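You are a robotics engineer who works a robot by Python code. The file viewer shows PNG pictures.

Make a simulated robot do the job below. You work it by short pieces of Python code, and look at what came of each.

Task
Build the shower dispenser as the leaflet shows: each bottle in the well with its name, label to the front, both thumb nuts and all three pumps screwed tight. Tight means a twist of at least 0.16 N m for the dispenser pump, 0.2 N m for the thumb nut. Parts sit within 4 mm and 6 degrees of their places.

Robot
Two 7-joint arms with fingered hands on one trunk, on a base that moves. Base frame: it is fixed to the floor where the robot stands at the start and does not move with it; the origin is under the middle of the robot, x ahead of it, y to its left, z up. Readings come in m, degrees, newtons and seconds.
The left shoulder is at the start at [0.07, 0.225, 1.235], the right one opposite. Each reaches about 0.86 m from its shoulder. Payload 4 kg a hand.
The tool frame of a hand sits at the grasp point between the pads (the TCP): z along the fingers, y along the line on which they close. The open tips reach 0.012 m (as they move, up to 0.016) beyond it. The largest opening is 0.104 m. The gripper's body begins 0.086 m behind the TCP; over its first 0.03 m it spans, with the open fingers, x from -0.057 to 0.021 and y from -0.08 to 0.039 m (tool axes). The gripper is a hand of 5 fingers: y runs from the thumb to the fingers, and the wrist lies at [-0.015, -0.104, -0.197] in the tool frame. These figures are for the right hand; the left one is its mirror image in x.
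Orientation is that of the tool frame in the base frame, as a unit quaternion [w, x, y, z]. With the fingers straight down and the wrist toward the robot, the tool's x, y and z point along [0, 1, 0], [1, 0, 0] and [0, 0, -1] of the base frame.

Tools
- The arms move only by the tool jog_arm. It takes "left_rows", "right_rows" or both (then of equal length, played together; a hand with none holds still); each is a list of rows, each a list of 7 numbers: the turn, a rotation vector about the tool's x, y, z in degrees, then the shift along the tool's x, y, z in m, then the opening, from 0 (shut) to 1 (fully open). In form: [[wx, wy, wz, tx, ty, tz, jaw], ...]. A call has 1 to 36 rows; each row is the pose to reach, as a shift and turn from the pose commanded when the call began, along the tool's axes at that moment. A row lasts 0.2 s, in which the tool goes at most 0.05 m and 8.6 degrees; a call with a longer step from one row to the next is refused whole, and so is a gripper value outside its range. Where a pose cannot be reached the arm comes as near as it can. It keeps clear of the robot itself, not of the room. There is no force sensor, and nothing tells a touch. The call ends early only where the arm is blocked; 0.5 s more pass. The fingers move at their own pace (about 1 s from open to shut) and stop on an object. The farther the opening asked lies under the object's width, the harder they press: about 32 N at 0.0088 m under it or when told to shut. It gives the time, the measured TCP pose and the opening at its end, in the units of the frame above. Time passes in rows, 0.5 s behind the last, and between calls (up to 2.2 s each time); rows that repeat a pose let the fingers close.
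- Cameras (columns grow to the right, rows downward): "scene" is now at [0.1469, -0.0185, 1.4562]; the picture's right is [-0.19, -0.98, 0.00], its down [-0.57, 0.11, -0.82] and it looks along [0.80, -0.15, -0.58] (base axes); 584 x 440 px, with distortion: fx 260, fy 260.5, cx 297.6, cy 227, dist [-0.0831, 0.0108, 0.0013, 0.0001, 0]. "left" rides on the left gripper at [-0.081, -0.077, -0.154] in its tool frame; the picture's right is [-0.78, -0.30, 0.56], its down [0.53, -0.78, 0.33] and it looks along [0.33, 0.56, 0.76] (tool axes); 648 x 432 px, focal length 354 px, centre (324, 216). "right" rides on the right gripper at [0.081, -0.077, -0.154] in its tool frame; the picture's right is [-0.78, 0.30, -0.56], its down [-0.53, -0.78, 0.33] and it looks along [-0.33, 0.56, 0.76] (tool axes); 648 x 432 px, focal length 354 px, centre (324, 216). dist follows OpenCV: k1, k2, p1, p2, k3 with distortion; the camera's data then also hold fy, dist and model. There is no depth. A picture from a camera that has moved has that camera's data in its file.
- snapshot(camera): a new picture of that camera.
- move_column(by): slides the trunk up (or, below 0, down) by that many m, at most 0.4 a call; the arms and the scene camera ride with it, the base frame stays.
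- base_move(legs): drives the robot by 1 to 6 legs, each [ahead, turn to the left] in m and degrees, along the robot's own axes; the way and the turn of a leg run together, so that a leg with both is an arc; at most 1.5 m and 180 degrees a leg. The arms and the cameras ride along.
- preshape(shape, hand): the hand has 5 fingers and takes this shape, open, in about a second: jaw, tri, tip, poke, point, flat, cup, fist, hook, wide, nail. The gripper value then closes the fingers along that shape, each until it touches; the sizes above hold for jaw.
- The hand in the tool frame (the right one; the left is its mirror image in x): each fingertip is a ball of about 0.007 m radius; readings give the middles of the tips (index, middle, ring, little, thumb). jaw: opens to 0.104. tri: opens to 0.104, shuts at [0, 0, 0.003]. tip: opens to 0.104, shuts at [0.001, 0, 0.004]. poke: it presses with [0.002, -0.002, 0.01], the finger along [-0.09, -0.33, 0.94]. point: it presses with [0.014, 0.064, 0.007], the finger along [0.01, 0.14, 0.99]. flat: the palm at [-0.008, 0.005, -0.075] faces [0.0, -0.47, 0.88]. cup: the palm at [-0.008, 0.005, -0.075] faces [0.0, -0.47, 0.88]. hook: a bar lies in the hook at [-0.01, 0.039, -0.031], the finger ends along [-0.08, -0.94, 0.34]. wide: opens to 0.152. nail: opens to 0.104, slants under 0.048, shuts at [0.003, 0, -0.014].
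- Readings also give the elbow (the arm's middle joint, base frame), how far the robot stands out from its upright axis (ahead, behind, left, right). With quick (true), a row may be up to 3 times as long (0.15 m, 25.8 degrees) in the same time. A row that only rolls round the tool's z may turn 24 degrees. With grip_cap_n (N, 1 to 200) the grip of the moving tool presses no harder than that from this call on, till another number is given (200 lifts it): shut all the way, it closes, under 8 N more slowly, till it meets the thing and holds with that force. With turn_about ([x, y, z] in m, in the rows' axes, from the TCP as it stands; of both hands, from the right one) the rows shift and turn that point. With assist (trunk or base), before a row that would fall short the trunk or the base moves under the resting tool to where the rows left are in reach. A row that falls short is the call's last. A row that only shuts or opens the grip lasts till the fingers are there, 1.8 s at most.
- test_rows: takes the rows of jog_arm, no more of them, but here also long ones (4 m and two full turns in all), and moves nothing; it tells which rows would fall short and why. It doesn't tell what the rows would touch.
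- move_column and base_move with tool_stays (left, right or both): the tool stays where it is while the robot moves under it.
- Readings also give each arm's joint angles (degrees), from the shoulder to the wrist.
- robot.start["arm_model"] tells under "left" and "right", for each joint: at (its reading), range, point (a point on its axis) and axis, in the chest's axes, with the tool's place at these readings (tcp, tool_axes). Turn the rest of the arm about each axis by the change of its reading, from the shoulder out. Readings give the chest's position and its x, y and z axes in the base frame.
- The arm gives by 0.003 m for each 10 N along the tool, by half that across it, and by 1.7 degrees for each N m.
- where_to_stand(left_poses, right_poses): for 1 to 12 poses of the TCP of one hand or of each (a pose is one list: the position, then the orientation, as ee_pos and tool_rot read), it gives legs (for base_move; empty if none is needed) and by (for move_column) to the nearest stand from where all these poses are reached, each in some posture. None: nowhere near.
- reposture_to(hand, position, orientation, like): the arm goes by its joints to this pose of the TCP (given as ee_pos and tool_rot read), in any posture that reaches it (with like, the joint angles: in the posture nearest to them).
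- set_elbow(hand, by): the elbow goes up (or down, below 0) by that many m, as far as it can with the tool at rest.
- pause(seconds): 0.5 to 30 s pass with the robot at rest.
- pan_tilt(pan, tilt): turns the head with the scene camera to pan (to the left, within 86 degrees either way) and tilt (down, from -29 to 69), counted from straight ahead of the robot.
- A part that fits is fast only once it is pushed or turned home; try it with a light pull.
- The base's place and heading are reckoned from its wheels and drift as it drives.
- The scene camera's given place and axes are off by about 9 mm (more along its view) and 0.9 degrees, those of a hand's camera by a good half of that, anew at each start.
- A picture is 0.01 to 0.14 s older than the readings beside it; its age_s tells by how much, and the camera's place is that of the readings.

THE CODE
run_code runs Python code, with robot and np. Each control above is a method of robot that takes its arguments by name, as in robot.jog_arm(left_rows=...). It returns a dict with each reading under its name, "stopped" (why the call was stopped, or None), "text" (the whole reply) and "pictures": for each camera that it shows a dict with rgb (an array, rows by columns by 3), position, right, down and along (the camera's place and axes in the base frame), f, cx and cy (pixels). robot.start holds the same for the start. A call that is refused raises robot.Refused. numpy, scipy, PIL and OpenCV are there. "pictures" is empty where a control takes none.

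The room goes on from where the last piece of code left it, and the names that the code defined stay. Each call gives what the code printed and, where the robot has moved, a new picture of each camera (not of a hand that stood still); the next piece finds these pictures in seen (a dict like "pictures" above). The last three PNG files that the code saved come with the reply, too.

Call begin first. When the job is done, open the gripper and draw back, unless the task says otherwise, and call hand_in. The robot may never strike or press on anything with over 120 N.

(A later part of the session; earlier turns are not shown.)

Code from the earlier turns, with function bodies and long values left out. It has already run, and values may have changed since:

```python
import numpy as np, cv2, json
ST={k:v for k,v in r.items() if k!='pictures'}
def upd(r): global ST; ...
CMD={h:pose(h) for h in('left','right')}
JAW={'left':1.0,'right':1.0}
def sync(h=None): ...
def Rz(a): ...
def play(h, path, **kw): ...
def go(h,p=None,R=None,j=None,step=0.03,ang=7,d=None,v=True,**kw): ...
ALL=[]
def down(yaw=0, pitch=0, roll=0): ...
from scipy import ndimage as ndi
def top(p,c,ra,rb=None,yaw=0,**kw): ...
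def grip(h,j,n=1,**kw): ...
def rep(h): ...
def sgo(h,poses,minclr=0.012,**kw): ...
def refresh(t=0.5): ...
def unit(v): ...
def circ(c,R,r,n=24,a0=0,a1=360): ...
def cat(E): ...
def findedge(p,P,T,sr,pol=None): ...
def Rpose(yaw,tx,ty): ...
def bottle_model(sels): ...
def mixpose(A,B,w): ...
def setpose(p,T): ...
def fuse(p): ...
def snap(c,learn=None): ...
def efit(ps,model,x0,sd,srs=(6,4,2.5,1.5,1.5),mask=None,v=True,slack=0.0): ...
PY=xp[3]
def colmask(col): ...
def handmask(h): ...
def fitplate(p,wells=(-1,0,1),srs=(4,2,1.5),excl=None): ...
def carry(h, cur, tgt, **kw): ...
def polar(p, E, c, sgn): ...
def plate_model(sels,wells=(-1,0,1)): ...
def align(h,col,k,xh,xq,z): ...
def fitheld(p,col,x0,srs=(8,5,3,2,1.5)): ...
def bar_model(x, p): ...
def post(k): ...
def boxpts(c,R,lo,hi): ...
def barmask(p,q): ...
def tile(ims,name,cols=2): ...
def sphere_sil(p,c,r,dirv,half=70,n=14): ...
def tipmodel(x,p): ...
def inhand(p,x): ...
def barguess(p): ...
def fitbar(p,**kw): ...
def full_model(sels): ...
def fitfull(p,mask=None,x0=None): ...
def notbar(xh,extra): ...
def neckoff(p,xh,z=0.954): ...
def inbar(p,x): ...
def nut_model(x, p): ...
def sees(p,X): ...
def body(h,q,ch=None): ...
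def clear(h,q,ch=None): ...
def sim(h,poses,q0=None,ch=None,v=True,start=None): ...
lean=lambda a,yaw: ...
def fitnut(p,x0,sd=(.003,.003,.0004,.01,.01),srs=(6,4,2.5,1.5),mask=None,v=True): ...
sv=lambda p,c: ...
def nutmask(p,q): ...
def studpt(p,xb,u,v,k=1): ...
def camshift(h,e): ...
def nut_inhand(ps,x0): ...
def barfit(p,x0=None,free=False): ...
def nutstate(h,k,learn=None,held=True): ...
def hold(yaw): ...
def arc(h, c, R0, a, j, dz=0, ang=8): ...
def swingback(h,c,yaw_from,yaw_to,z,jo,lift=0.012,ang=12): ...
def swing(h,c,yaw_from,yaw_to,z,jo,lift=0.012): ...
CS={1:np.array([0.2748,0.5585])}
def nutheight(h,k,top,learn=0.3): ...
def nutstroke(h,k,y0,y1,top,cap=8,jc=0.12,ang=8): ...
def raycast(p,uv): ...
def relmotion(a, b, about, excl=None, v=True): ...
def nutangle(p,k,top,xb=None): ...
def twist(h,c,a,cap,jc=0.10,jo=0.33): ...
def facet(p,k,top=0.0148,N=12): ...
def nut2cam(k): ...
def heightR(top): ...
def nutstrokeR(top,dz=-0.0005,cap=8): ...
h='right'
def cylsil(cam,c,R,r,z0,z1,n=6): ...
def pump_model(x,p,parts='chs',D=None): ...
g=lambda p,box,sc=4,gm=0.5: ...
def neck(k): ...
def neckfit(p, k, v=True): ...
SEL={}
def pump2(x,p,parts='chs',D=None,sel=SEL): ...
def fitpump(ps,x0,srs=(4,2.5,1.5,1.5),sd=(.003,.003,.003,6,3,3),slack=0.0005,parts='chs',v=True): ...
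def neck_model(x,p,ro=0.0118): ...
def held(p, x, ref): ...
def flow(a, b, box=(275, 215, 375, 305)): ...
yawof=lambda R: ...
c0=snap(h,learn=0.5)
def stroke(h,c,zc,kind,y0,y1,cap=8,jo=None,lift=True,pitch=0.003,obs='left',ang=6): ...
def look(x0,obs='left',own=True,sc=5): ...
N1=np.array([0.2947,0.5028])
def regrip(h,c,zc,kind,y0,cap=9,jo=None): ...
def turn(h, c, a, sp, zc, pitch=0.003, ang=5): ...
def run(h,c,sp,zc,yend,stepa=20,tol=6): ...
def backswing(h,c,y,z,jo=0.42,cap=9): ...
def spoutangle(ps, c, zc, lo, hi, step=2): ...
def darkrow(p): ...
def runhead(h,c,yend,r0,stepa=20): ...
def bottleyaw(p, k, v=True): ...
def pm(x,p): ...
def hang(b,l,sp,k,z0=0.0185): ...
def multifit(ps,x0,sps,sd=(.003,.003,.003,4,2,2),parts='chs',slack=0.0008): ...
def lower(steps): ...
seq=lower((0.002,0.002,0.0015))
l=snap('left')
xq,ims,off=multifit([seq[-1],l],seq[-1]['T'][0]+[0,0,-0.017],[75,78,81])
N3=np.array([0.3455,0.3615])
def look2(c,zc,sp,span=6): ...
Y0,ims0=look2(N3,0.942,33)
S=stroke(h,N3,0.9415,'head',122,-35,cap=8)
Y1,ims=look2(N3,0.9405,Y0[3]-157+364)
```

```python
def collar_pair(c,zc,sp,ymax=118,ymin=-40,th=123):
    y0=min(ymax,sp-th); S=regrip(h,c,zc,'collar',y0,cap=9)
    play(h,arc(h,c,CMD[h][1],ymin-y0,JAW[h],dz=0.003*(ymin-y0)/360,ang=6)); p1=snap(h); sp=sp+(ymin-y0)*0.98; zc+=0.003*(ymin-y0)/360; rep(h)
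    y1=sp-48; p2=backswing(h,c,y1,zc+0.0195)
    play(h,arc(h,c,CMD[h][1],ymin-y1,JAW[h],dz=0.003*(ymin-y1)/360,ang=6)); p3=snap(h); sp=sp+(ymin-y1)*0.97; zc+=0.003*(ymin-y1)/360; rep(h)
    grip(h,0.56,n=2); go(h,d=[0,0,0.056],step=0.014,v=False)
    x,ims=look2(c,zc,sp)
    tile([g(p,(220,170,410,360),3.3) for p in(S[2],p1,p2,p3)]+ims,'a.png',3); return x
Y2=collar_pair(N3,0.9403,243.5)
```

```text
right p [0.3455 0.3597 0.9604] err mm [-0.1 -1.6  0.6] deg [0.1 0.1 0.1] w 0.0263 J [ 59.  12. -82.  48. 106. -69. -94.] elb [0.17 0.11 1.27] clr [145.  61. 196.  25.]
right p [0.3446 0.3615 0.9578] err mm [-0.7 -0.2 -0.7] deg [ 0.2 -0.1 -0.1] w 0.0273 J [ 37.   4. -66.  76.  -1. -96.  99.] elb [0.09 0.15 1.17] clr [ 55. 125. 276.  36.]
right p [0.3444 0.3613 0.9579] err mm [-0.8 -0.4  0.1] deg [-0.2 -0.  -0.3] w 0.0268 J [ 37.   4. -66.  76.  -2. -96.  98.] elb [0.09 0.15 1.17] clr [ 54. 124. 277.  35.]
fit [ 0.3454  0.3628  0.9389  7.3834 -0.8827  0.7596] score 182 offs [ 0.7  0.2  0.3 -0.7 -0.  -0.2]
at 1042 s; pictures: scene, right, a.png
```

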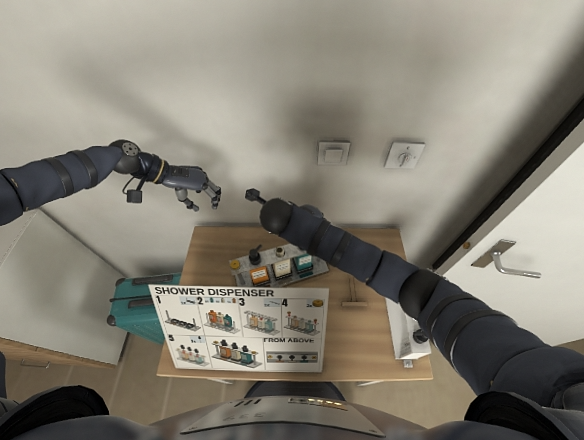

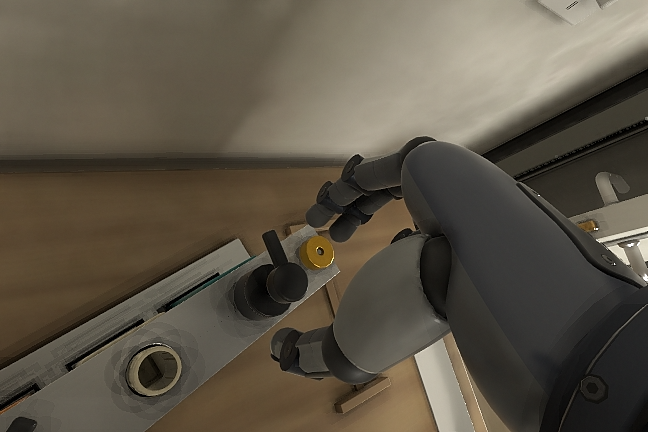

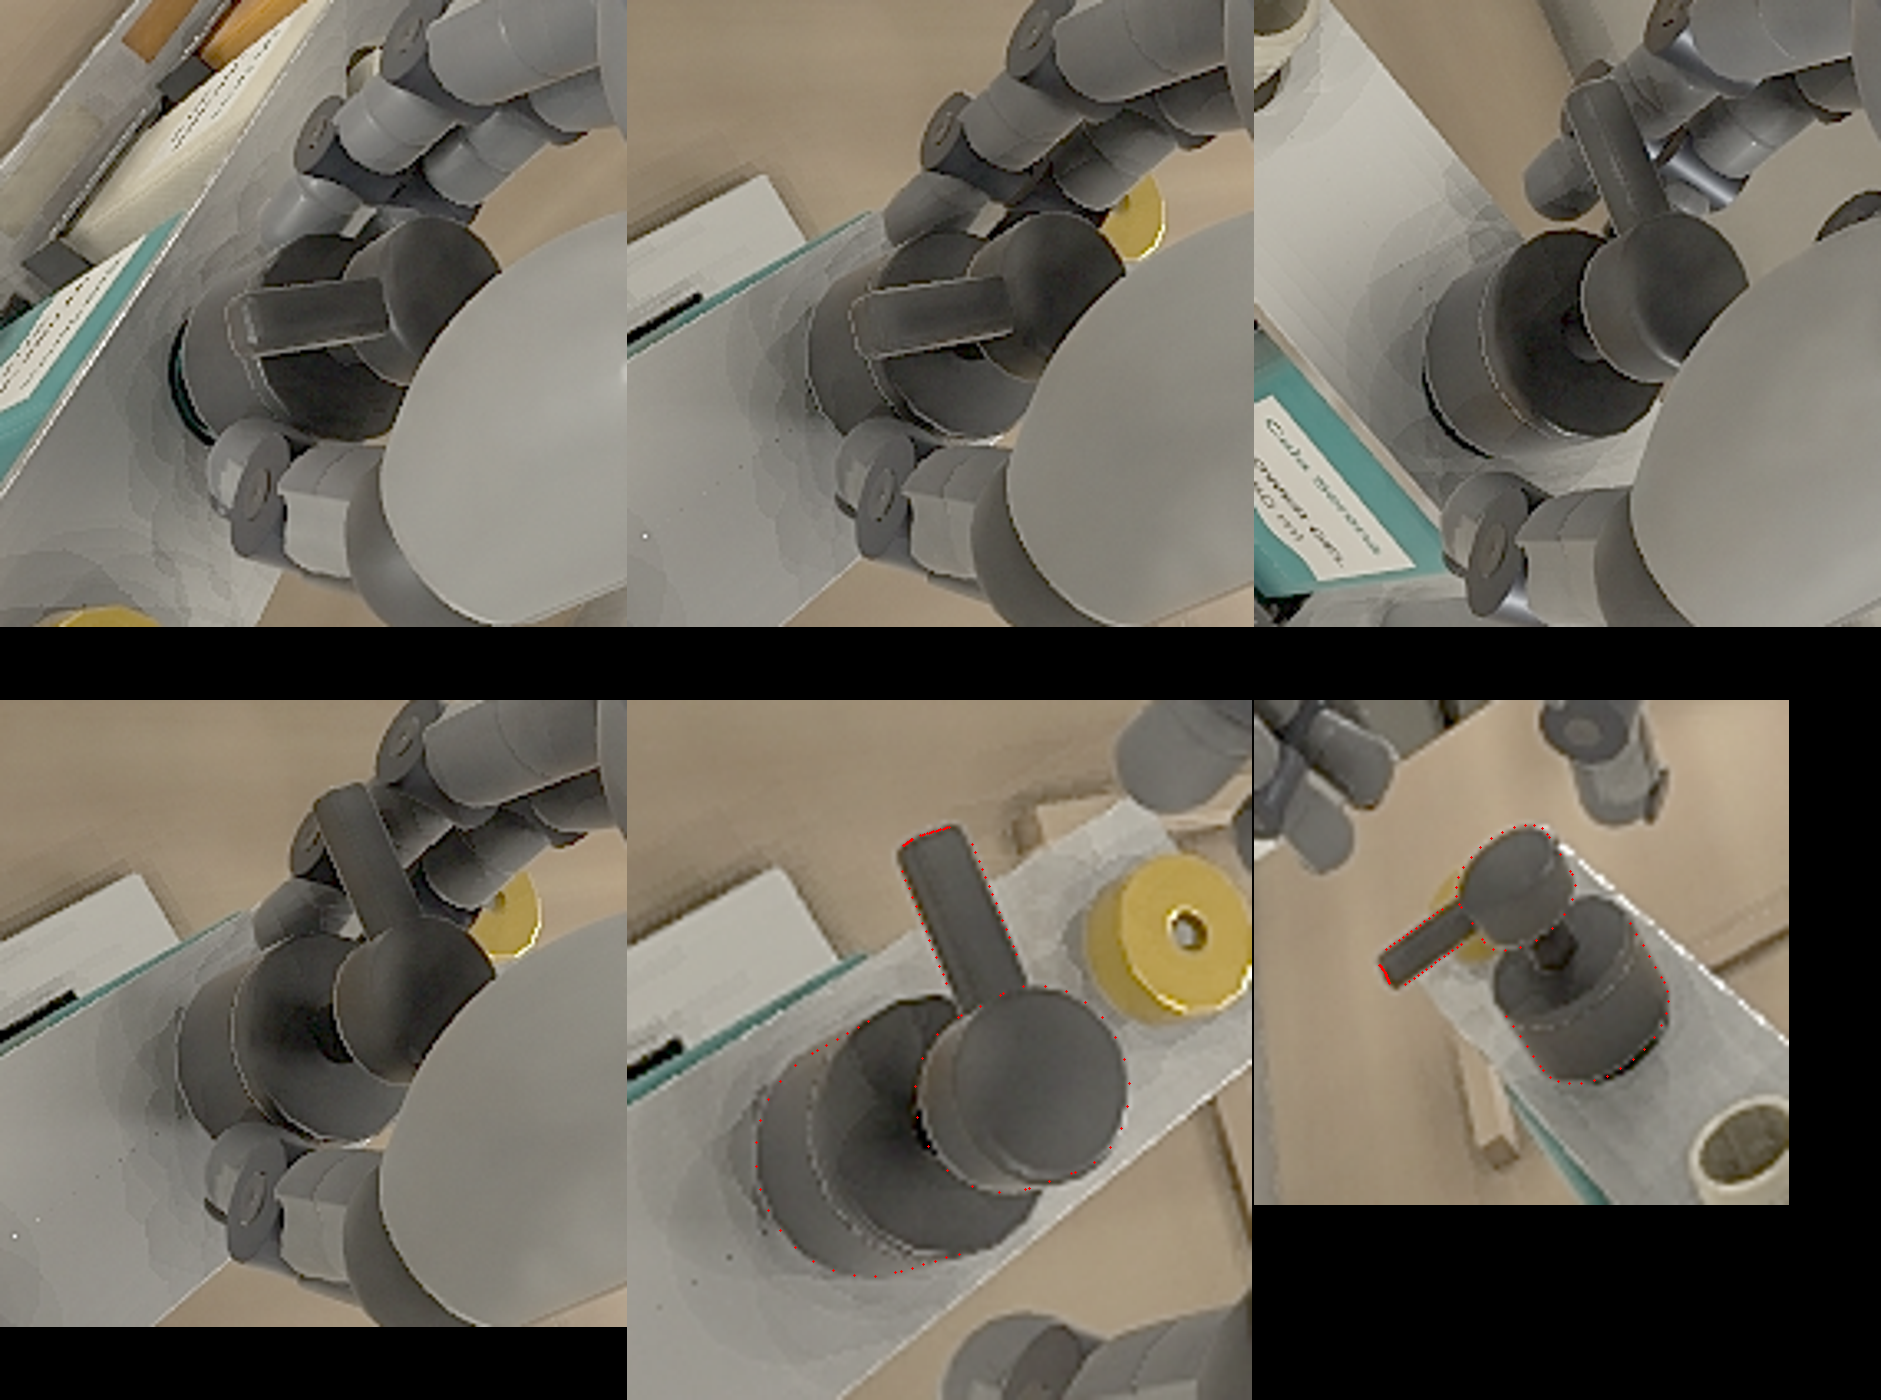

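```python
S=stroke(h,N3,0.9387,'head',110,-35,cap=8)
Y3,ims=look2(N3,0.9378,Y2[3]-145+364)
tile([g(S[2],(220,170,410,360),3.3)]+ims,'b.png',3)
assert 215<Y3[3]<240
Y4=collar_pair(N3,0.9374,Y3[3])
```

```text
head w 0.0173 0.0161 moved mm [-0.34  0.35  0.24] deg [-0.04  -0.037 -0.383] n 190 med 0.32
right p [0.3445 0.362  1.0143] err mm [-0.5  0.1  0.6] deg [ 0.1  0.1 -0.2] w 0.0357 J [  39.    7.  -64.   86.    1. -102.   92.] elb [0.1  0.14 1.18] clr [ 90. 123. 259.  80.]
fit [  0.3459   0.362    0.9369 229.6188   0.2758   0.0132] score 111 offs [ 0.9 -0.1  0.3 -0.8  0.2 -0.5]
right p [0.3443 0.3601 0.956 ] err mm [-1.3 -1.1 -0.9] deg [0.1 0.2 0.1] w 0.0269 J [ 55.  16. -77.  55.  99. -63. -82.] elb [0.15 0.09 1.25] clr [123.  77. 187.  20.]
right p [0.3451 0.3621 0.955 ] err mm [-0.2  0.4 -0.7] deg [-0.2 -0.   0. ] w 0.0255 J [ 34.   2. -61.  75.  -6. -95.  95.] elb [0.08 0.16 1.16] clr [ 48. 123. 292.  33.]
right p [0.3451 0.361  0.9538] err mm [-0.2 -0.6 -1.2] deg [-0.2  0.1 -0.1] w 0.0245 J [ 34.   2. -60.  75.  -7. -95.  94.] elb [0.07 0.17 1.16] clr [ 47. 123. 294.  33.]
fit [ 0.3456  0.3622  0.9356  8.1805 -0.81    0.7853] score 185 offs [ 0.7  0.2  0.3 -0.7 -0.1 -0.3]
at 1087 s; pictures: scene, right, b.png, a.png
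```

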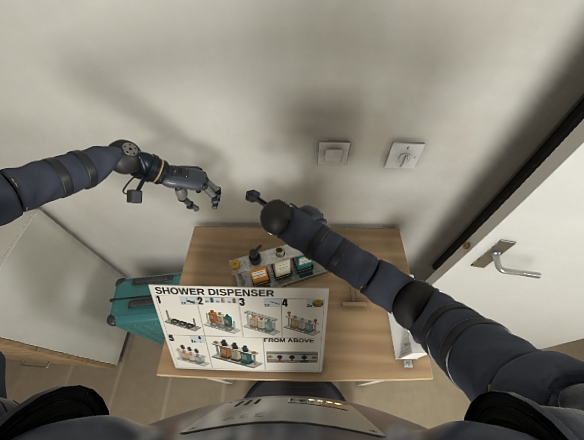

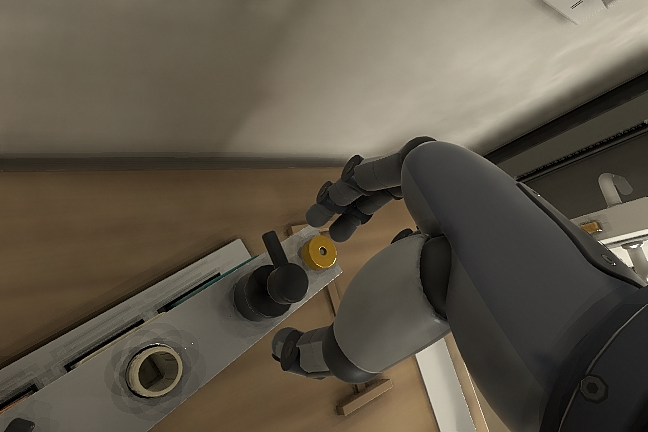

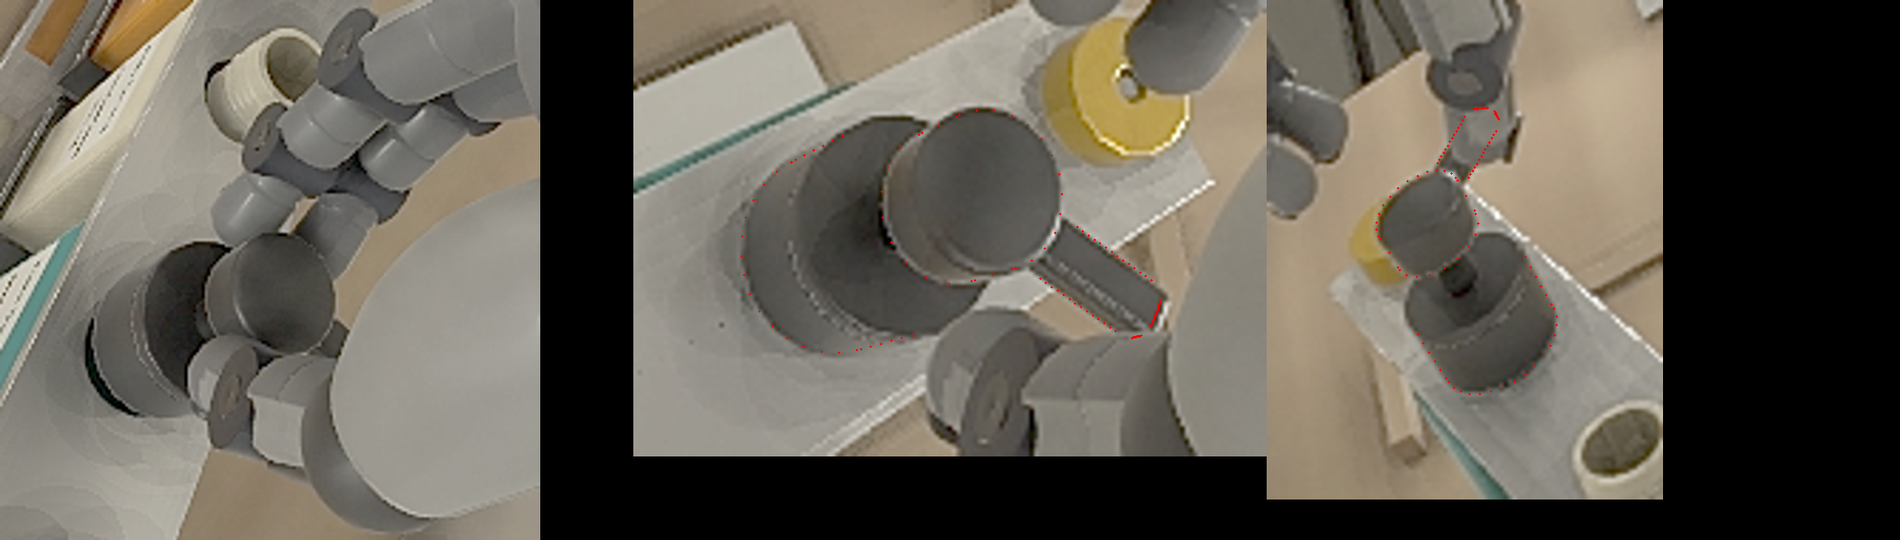

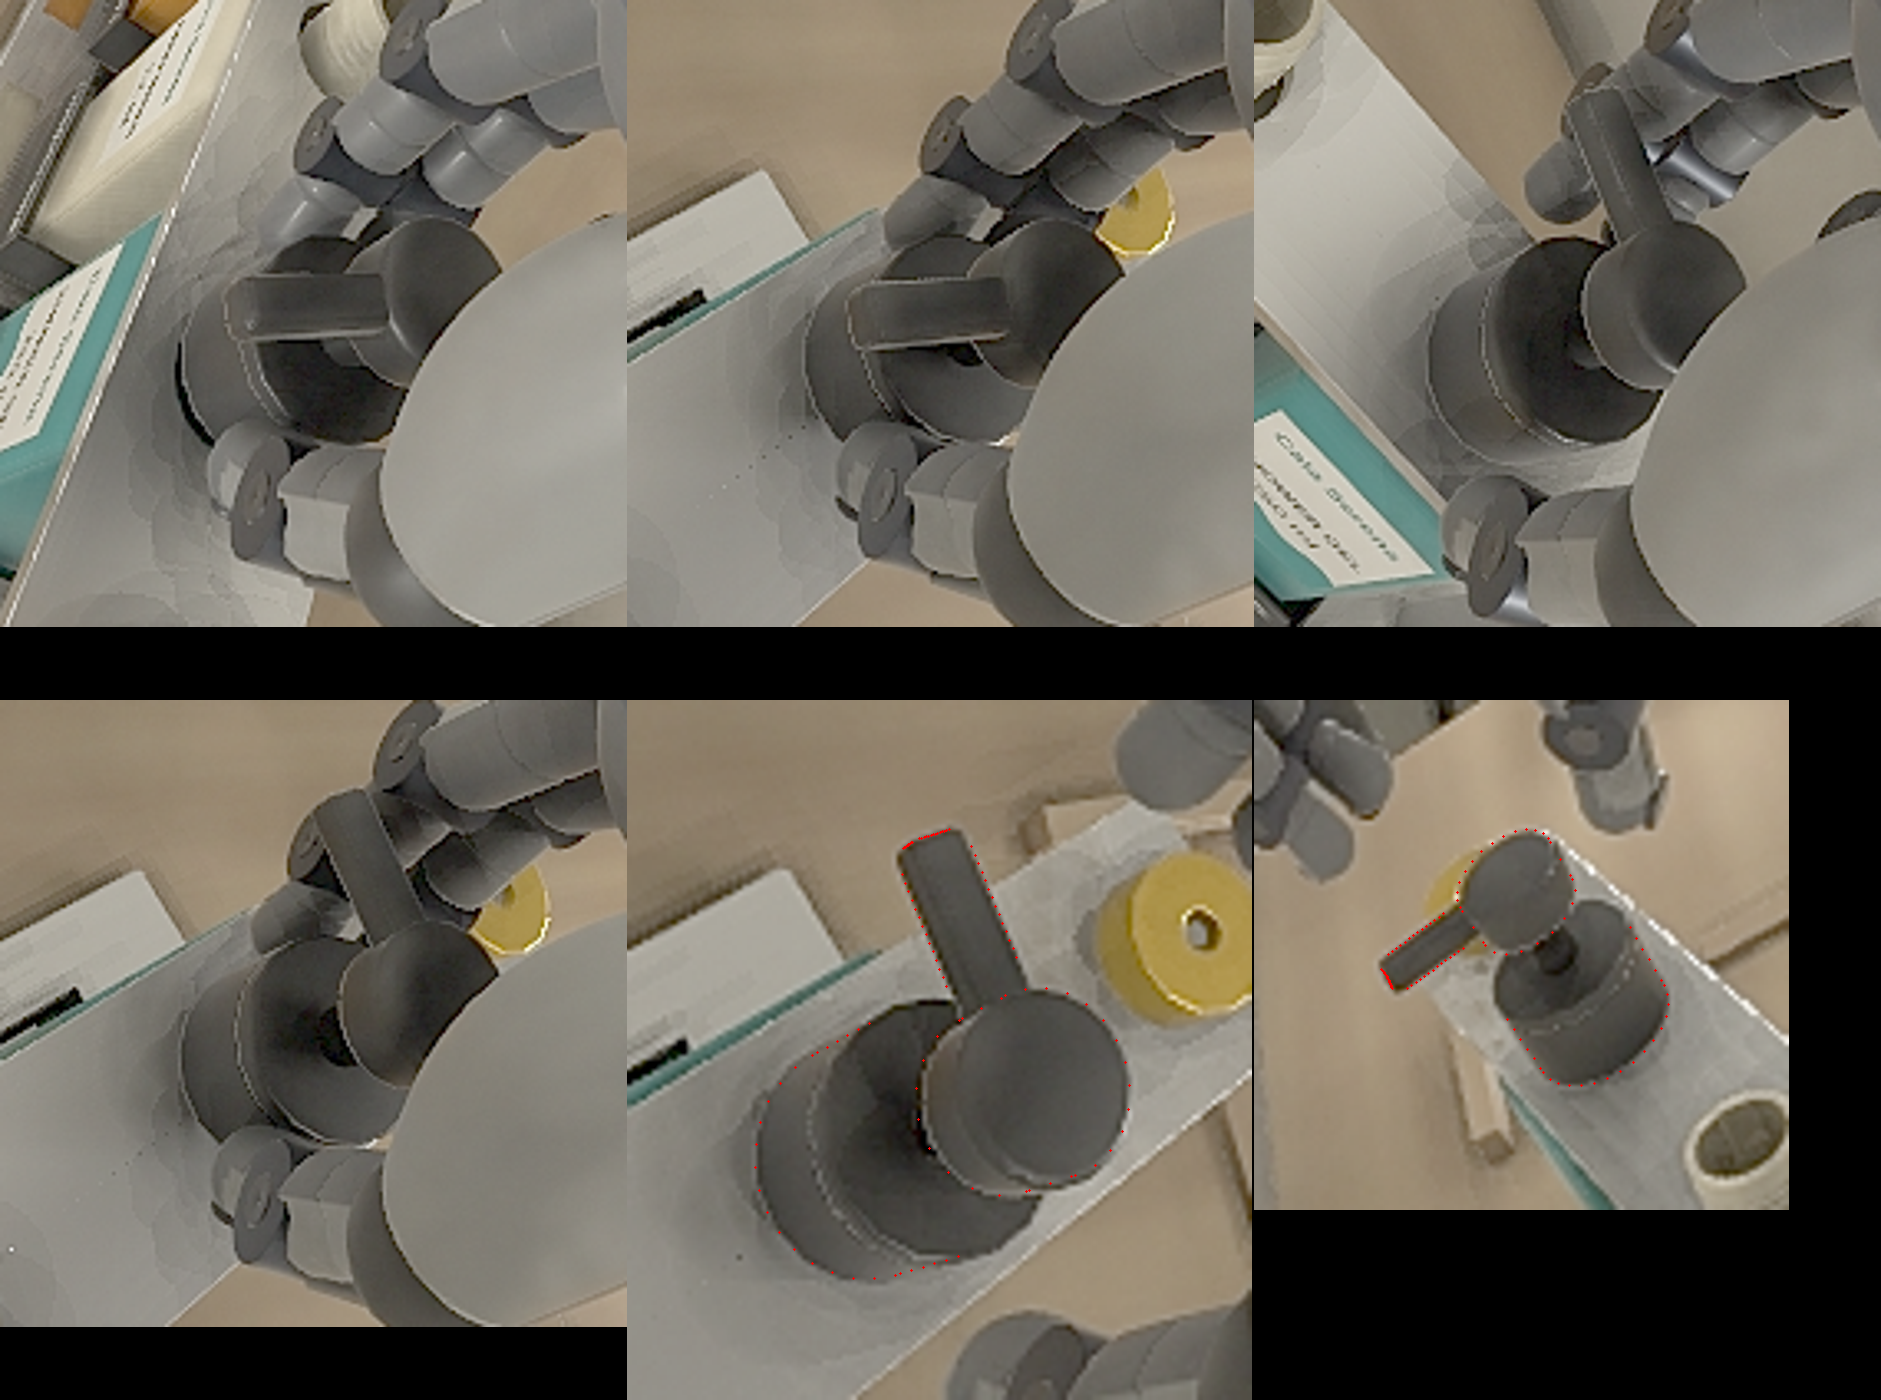

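```python
go(h,np.r_[N3,1.025],down(10),v=False)
r=upd(robot.set_elbow(hand=h,by=0.04)); refresh(1.0); sync(h); rep(h)
S=regrip(h,N3,0.9353,'head',113,cap=8)
r0=darkrow(S[2]); print(r0)
seq=runhead(h,N3,-35,r0[0],stepa=15)
l=snap('left')
tile([g(p,(230,190,400,360),3.6) for p in [S[2]]+seq[-2:]]+[g(l,(320,0,490,170),3.6)],'a.png',2)
```

```text
right p [0.3451 0.3616 1.0244] err mm [0. 0. 0.] deg [0. 0. 0.] w 0.0583 J [ 50.  24. -77.  98.  20. -73.  65.] elb [0.12 0.04 1.23] clr [125. 115. 172.  91.]
right p [0.3453 0.3591 0.9846] err mm [-0.3 -2.2 -0.1] deg [-0.   0.3  0.1] w 0.0171 J [ 61.  16. -84.  56. 107. -65. -85.] elb [0.17 0.09 1.28] clr [148.  66. 175.  48.]
(np.int64(287), 62)
98 (np.int64(286), 62) 0.017
83 (np.int64(286), 68) 0.017
68 (np.int64(287), 73) 0.0181
53 (np.int64(287), 66) 0.0177
38 (np.int64(286), 59) 0.0178
23 (np.int64(284), 61) 0.0178
8 (np.int64(280), 83) 0.017
SLIP?
at 1105 s; pictures: scene, right, a.png
```

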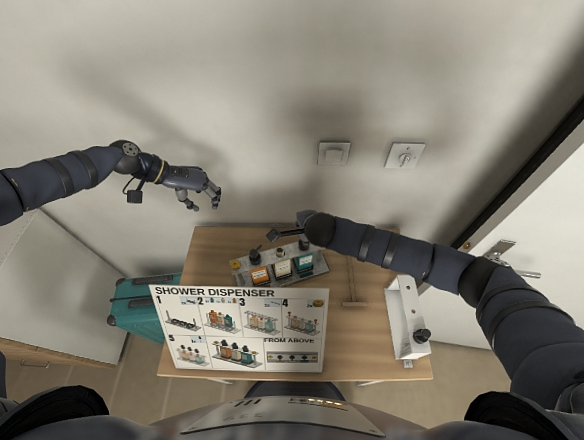

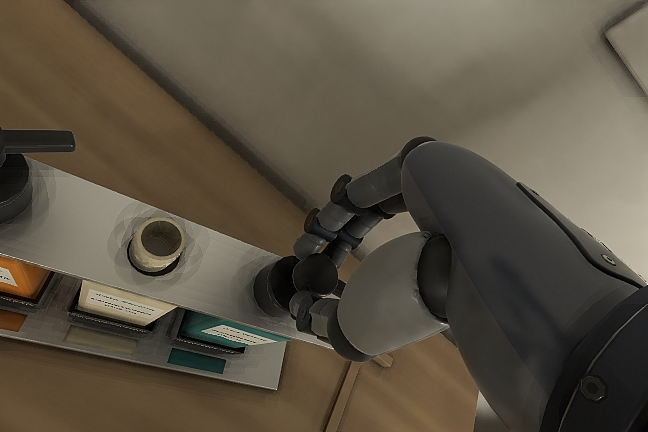

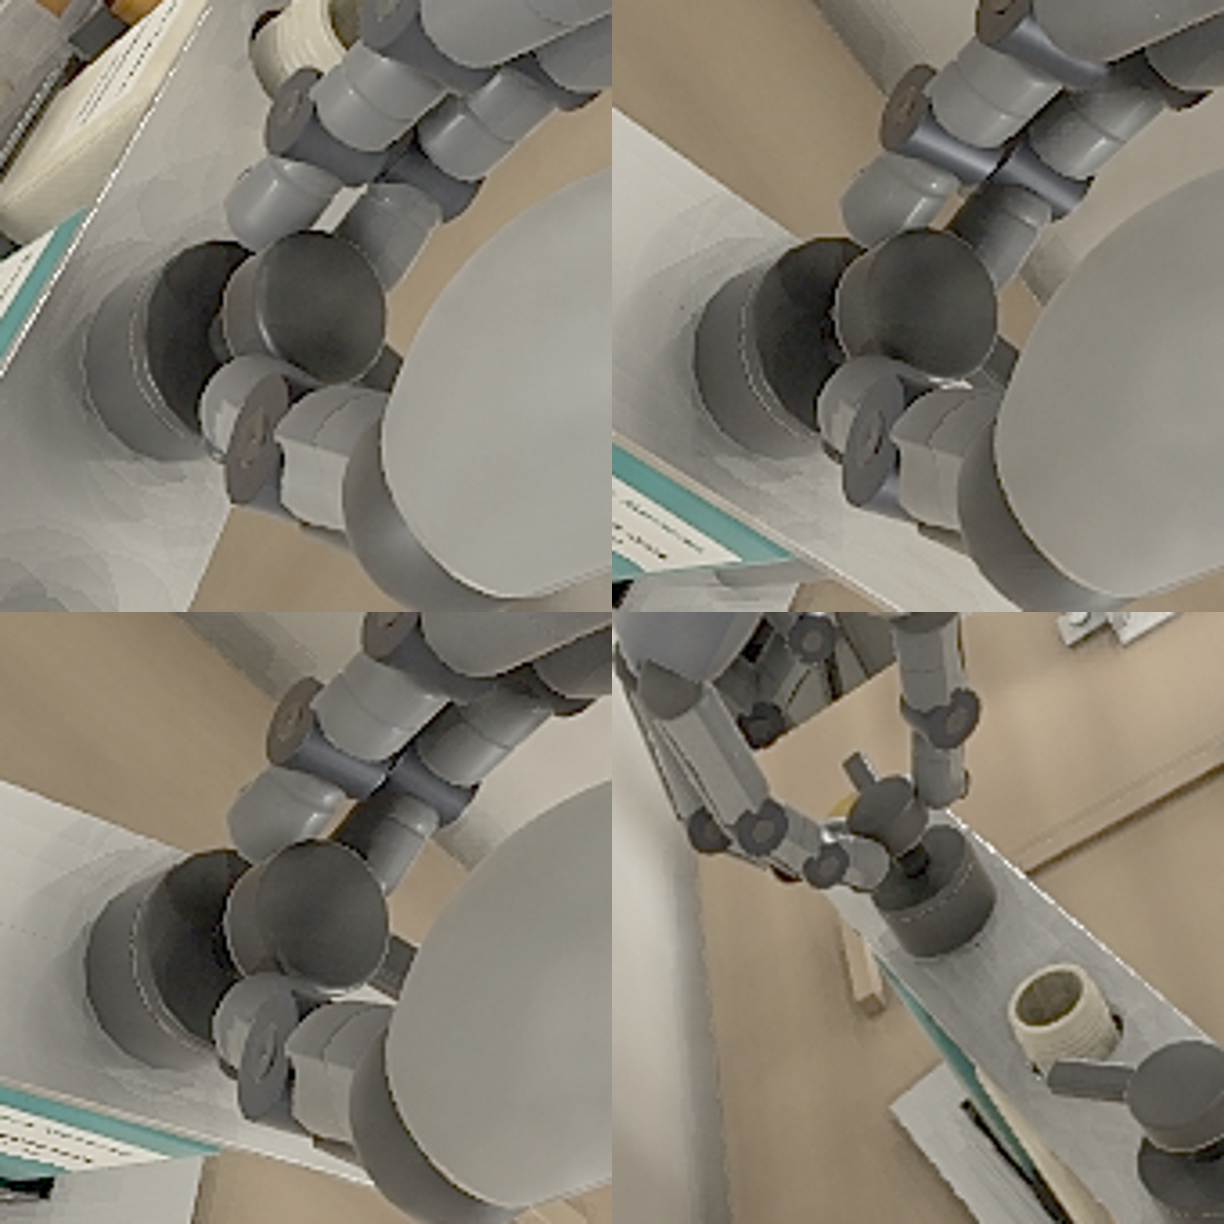

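```python
p3=snap(h); grip(h,0.36,n=2); p4=snap(h); relmotion(p3,p4,CMD[h][0])
go(h,d=[0,0,0.028],step=0.014,v=False); go(h,np.r_[N3,1.025],down(0))
Y5,ims=look2(N3,0.9345,280)
p=snap(h)
im1=top(p,np.r_[N3-0.02*np.array([np.cos(np.radians(PY)),np.sin(np.radians(PY))]),0.87],0.16,0.06,yaw=PY,res=0.00025)
tile(ims+[im1],'a.png',2)
```

```text
moved mm [-0.61 -1.42 -0.02] deg [-0.029 -0.065 -1.27 ] n 166 med 0.26
right p [0.3444 0.3585 1.0253] err mm [-1.1 -3.   0.3] deg [ 0.1 -0.   0.2] w 0.0386 J [ 48.  22. -75.  98.  16. -80.  73.] elb [0.12 0.06 1.23] clr [123. 115. 183.  92.]
fit [  0.3453   0.3611   0.9349 279.8187  -0.5432   0.0023] score 131 offs [-0.6  0.1 -0.2  0.6 -0.2  0.2]
at 1109 s; pictures: scene, right, a.png
```

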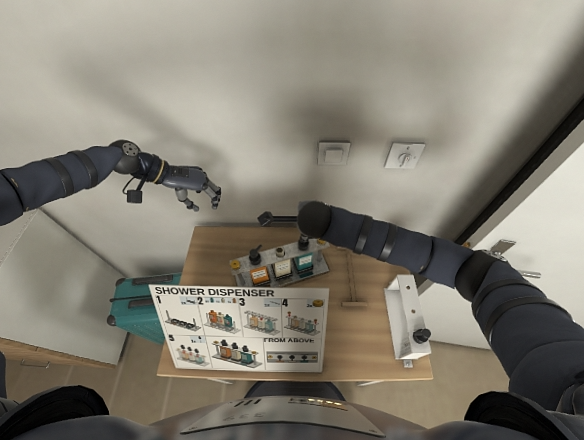

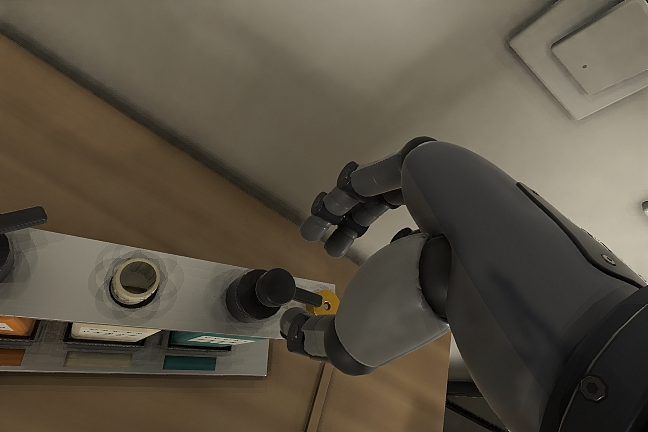

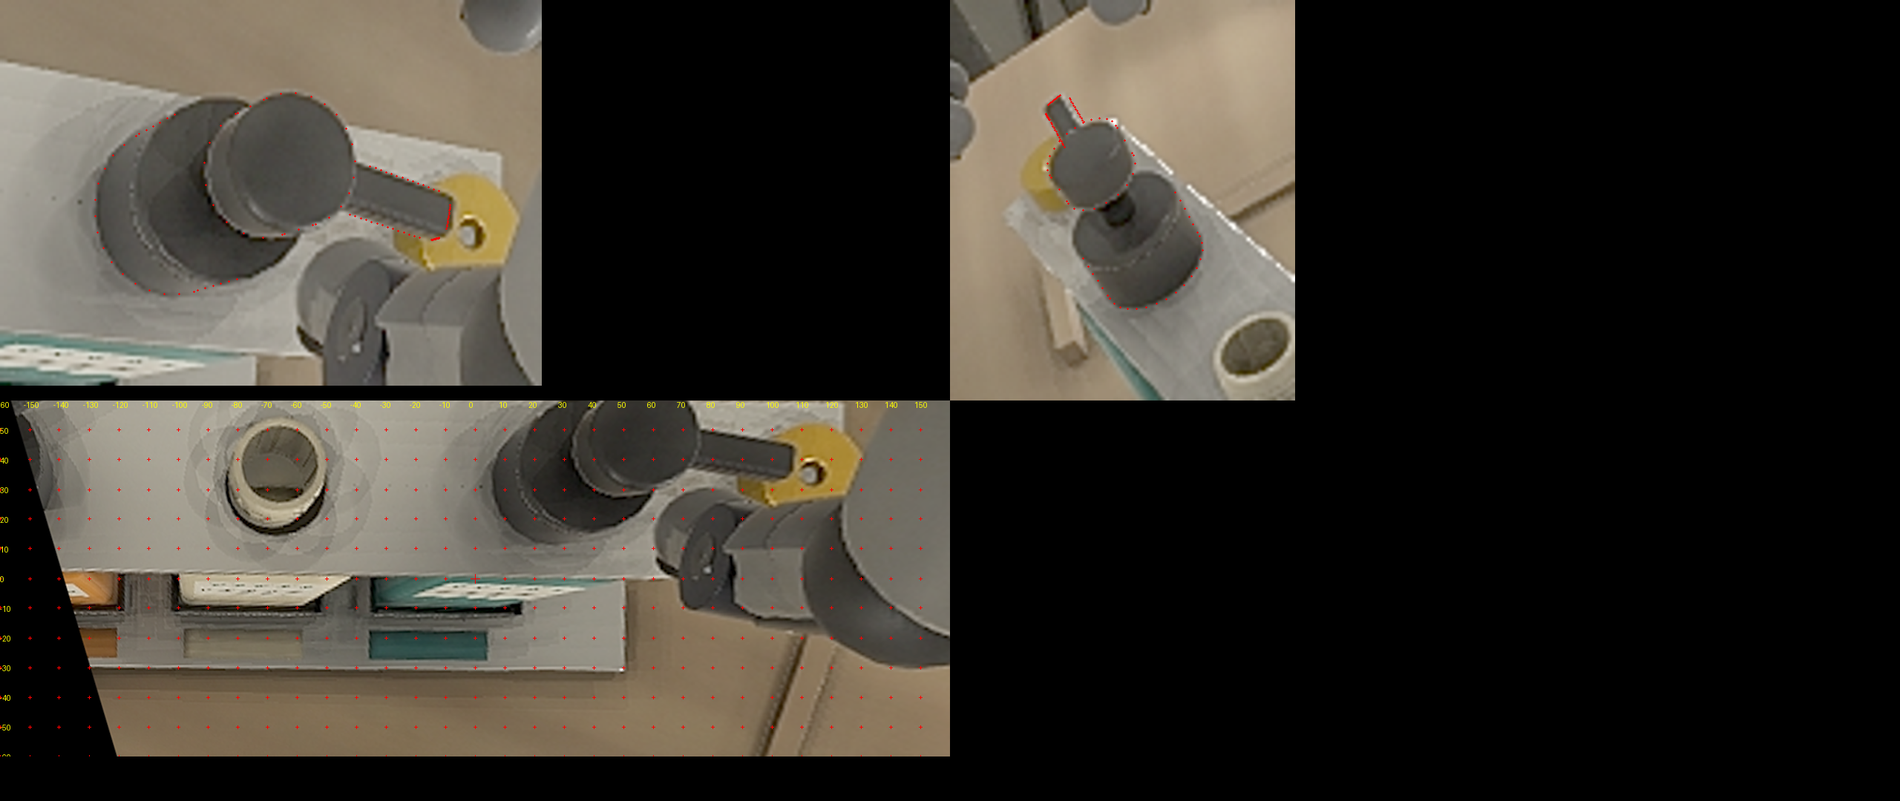

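```python
pairs=[]
for i in range(c0['id'],len(ALL)-1):
    a,b=ALL[i],ALL[i+1]
    if a['cam']=='right' and b['cam']=='left' and 1.005<a['T'][0][2]<1.035 and (np.hypot(*(a['T'][0][:2]-N1))<0.006 or np.hypot(*(a['T'][0][:2]-N3))<0.006):
        pairs.append((a,b)); print(i,a['T'][0].round(4),round(yawof(a['T'][1])))
def nutoff(p,k):
    m=lambda x,p: cat([circ(np.r_[x[:2],0.9478],np.eye(3),0.0128,40)])
    def mk(p,q):
        hsv=cv2.cvtColor(p['rgb'],cv2.COLOR_RGB2HSV); y=ndi.binary_dilation((hsv[...,0]>15)&(hsv[...,0]<30)&(hsv[...,1]>170),iterations=2)
        return y[np.clip(q[:,1].astype(int),0,431),np.clip(q[:,0].astype(int),0,647)]
    def m2(x,p):
        c=np.r_[x[:2],0.9478]; d=p['position']-c; a=np.degrees(np.arctan2(d[1],d[0]))
        return cat([circ(c,np.eye(3),0.0128,30,a+90,a+270),circ(c,np.eye(3),0.003,12)])
    x=efit([p],m2,CS[k],[.002,.002],srs=(4,2.5,1.5),mask=mk,v=False); return np.r_[x-CS[k],0]
```

```text
301 [0.2951 0.5016 1.0197] 45
308 [0.2943 0.5027 1.0158] -25
315 [0.2922 0.5028 1.015 ] -15
333 [0.2939 0.5031 1.0136] -25
350 [0.2942 0.5024 1.0134] -15
376 [0.2936 0.5034 1.011 ] -25
389 [0.2954 0.5027 1.0111] 75
391 [0.2944 0.5024 1.0294] 38
397 [0.2942 0.5016 1.032 ] 38
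423 [0.3449 0.3624 1.0177] -42
430 [0.3451 0.3607 1.0169] -35
438 [0.344  0.3618 1.0138] -40
445 [0.3434 0.3622 1.0149] -35
453 [0.3446 0.3611 1.0105] -40
468 [0.3439 0.3583 1.0247] 0
at 1109 s; pictures: none, as the robot has not moved
```

```python
info={301:(1,83,117),308:(1,22,178),315:(1,251,309),333:(1,22.5,537),350:(1,246.5,673),376:(1,23,897),391:(1,321,959),397:(1,321,959),423:(-1,34,45),430:(-1,243,196),438:(-1,7,432),445:(-1,229,570),453:(-1,8,791),468:(-1,280,879)}
for i,(k,sp,tot) in info.items():
    ps=[ALL[i],ALL[i+1]]; off={p['id']:nutoff(p,k) for p in ps}
    for p in ps: SEL.pop(p['id'],None)
    m=lambda x,p: pump2(np.r_[np.array(x[:3])+off[p['id']],x[3:]],p,'ch')
    x=efit(ps,m,np.r_[(N1 if k==1 else N3),0.942-tot*0.008/960,sp,0,0],[.002,.002,.002,.1,.5,.5],srs=(4,2.5,1.5,1.5),mask=lambda p,q: handmask(p['cam'])(p,q),v=False)
    print(k,tot,sp,'yaw',round(yawof(ps[0]['T'][1])),(x[:3]*1000).round(2),x[4:].round(1),'z+3.0*turns %.2f'%(x[2]*1000+tot*3/360),'off',[(o[:2]*1000).round(1) for o in off.values()])
```

```text
1 117 83 yaw 45 [294.22 501.75 941.06] [-0.1  0.2] z+3.0*turns 942.03 off [array([0.4, 2. ]), array([1.2, 2.1])]
1 178 22 yaw -25 [294.13 501.52 940.54] [-0.   0.1] z+3.0*turns 942.02 off [array([3., 2.]), array([1.2, 1.9])]
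1 309 251 yaw -15 [294.29 502.4  940.28] [-0.1 -0.2] z+3.0*turns 942.86 off [array([0.7, 1.7]), array([1.1, 2. ])]
1 537 22.5 yaw -25 [294.26 502.01 938.13] [-0.2  0. ] z+3.0*turns 942.61 off [array([2.6, 2. ]), array([1.3, 1.6])]
1 673 246.5 yaw -15 [294.06 502.2  937.47] [-0.2 -0.1] z+3.0*turns 943.08 off [array([1.6, 2. ]), array([1.4, 1.7])]
1 897 23 yaw -25 [294.09 501.58 935.16] [-0.1  0. ] z+3.0*turns 942.63 off [array([2.5, 2.1]), array([1. , 2.4])]
1 959 321 yaw 38 [293.99 501.99 934.32] [-0.  0.] z+3.0*turns 942.31 off [array([1.4, 1.4]), array([1.2, 2.3])]
1 959 321 yaw 38 [293.97 501.35 933.6 ] [0.  0.1] z+3.0*turns 941.59 off [array([2.1, 2.2]), array([1.3, 2.6])]
-1 45 34 yaw -42 [345.43 357.79 938.58] [ 0.1 -0.1] z+3.0*turns 938.95 off [array([2.1, 2.4]), array([-1.2,  0.1])]
-1 196 243 yaw -35 [345.56 359.31 939.33] [ 0.1 -0.1] z+3.0*turns 940.96 off [array([2.5, 2.3]), array([-0.3,  1.8])]
-1 432 7 yaw -40 [345.5  359.11 937.06] [ 0.1 -0.1] z+3.0*turns 940.66 off [array([1.6, 3.7]), array([-1.4,  2.1])]
-1 570 229 yaw -35 [345.06 359.63 936.99] [ 0.1 -0.1] z+3.0*turns 941.74 off [array([2.1, 2.1]), array([-0.4,  2.9])]
-1 791 8 yaw -40 [345.2  359.29 935.17] [-0.1 -0.1] z+3.0*turns 941.76 off [array([1.8, 3.1]), array([-0.6,  3.5])]
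-1 879 280 yaw 0 [344.96 360.19 934.77] [-0.1 -0.1] z+3.0*turns 942.09 off [array([0. , 1.2]), array([0.7, 1.4])]
at 1109 s; pictures: none, as the robot has not moved
```

```python
S=stroke(h,N3,0.9348,'head',20,118,cap=13)
go(h,R=down(90),v=False)
Z1,ims=look2(N3,0.9357,15,span=8)
tile([g(S[2],(220,170,410,360),2.5),g(S[3],(220,170,410,360),2.5)]+ims,'a.png',4)
```

```text
head w 0.0172 0.0168 moved mm [-0.16 -0.55  1.87] deg [-0.123 -0.082  1.035] n 228 med 0.53
right p [0.3455 0.3599 1.0107] err mm [-0.3 -0.9  0.9] deg [ 0.1  0.2 -0.1] w 0.0373 J [ 64.  16. -84.  57. 108. -69. -87.] elb [0.18 0.08 1.29] clr [143.  59. 171.  73.]
fit [ 0.3451  0.361   0.9355 16.6149 -0.1177  0.5777] score 133 offs [-0.2 -0.  -0.2  0.1 -0.   0.1]
at 1121 s; pictures: scene, right, a.png
```

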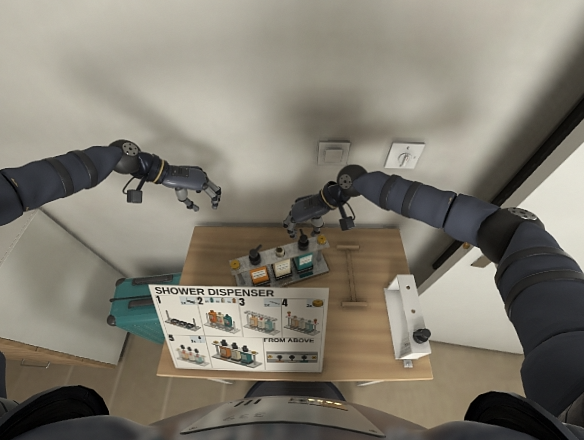

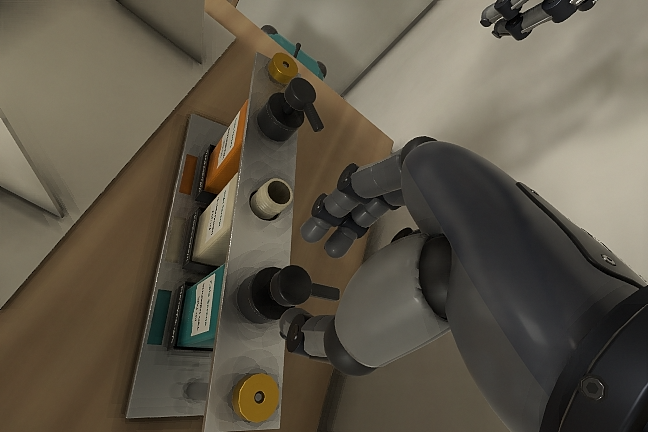

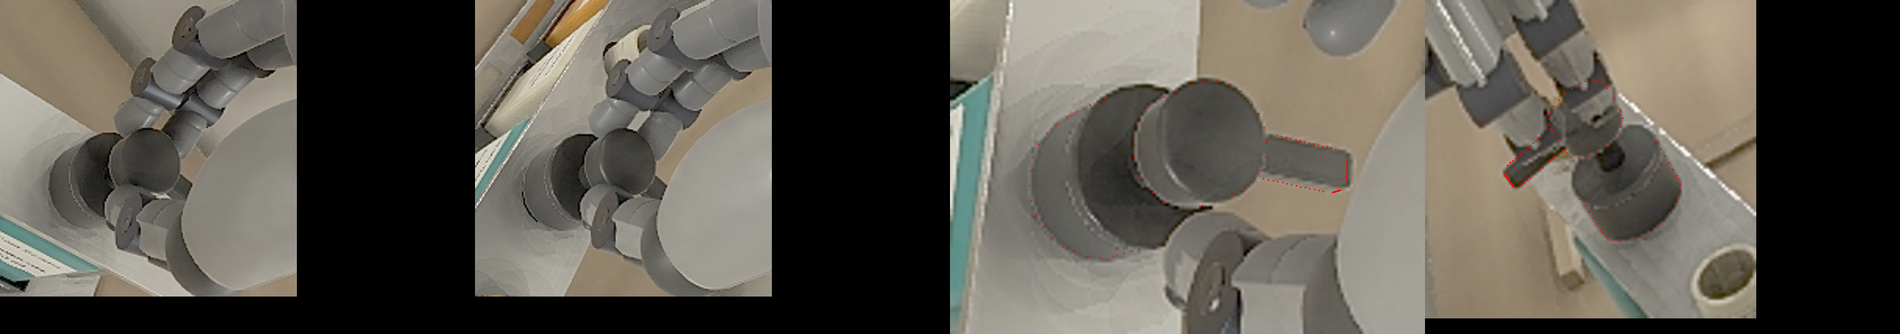

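```python
def collar_pair_back(c,zc,sp,ymax=116,ymin=-35):
    y0=max(ymin,sp-55); S=regrip(h,c,zc,'collar',y0,cap=9,jo=0.54)
    play(h,arc(h,c,CMD[h][1],ymax-y0,JAW[h],dz=0.003*(ymax-y0)/360,ang=6)); p1=snap(h); sp=sp+(ymax-y0)*0.98; zc+=0.003*(ymax-y0)/360
    y1=sp-122; p2=backswing(h,c,y1,zc+0.0195)
    play(h,arc(h,c,CMD[h][1],ymax-y1,JAW[h],dz=0.003*(ymax-y1)/360,ang=6)); p3=snap(h); sp=sp+(ymax-y1)*0.97; zc+=0.003*(ymax-y1)/360; rep(h)
    grip(h,0.44,n=2); go(h,d=[0,0,0.056],step=0.014,v=False)
    sgo(h,[(CMD[h][0],down(50)),(CMD[h][0],down(-20))],v=False,ang=8)
    x,ims=look2(c,zc,sp,span=7)
    return x,[g(p,(220,170,410,360),2.4) for p in(p1,p3)]+ims
Z2,ims=collar_pair_back(N3,0.9357,16.6)
assert 225<Z2[3]<255
S=stroke(h,N3,0.9378,'head',Z2[3]-360+98,118,cap=8)
go(h,R=down(90),v=False)
Z3,ims2=look2(N3,0.939,18,span=7)
tile(ims+[g(S[2],(220,170,410,360),2.4),g(S[3],(220,170,410,360),2.4)]+ims2,'a.png',4)
```

```text
right p [0.3444 0.3613 0.955 ] err mm [-0.8 -0.3 -0.2] deg [0.2 0.  0. ] w 0.0255 J [ 45.   8. -78.  78.  10. -92. 104.] elb [0.12 0.13 1.2 ] clr [ 68. 122. 240.  34.]
right p [0.3454 0.3616 0.9573] err mm [-0.2  0.3  0.2] deg [0.1 0.2 0.1] w 0.0246 J [ 63.  13. -93.  48. 117. -63. -95.] elb [0.18 0.11 1.28] clr [141.  62. 191.  22.]
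fit [  0.3456   0.362    0.9371 240.1723  -0.5555   0.4334] score 119 offs [ 0.9 -0.2  0.4 -0.9  0.2 -0.5]
head w 0.0171 0.0159 moved mm [0.28 0.15 0.72] deg [ 0.183 -0.014 -0.24 ] n 213 med 0.15
right p [0.3468 0.3583 1.0135] err mm [ 1.  -2.6  0.7] deg [ 0.1 -0.1 -0.1] w 0.0359 J [ 71.  17. -98.  58. 121. -63. -90.] elb [0.19 0.08 1.32] clr [143.  60. 162.  75.]
fit [ 0.345   0.3613  0.9383 17.3172 -0.3294  0.4868] score 129 offs [-0.5 -0.3 -0.2  0.5  0.3  0.1]
at 1167 s; pictures: scene, a.png
```

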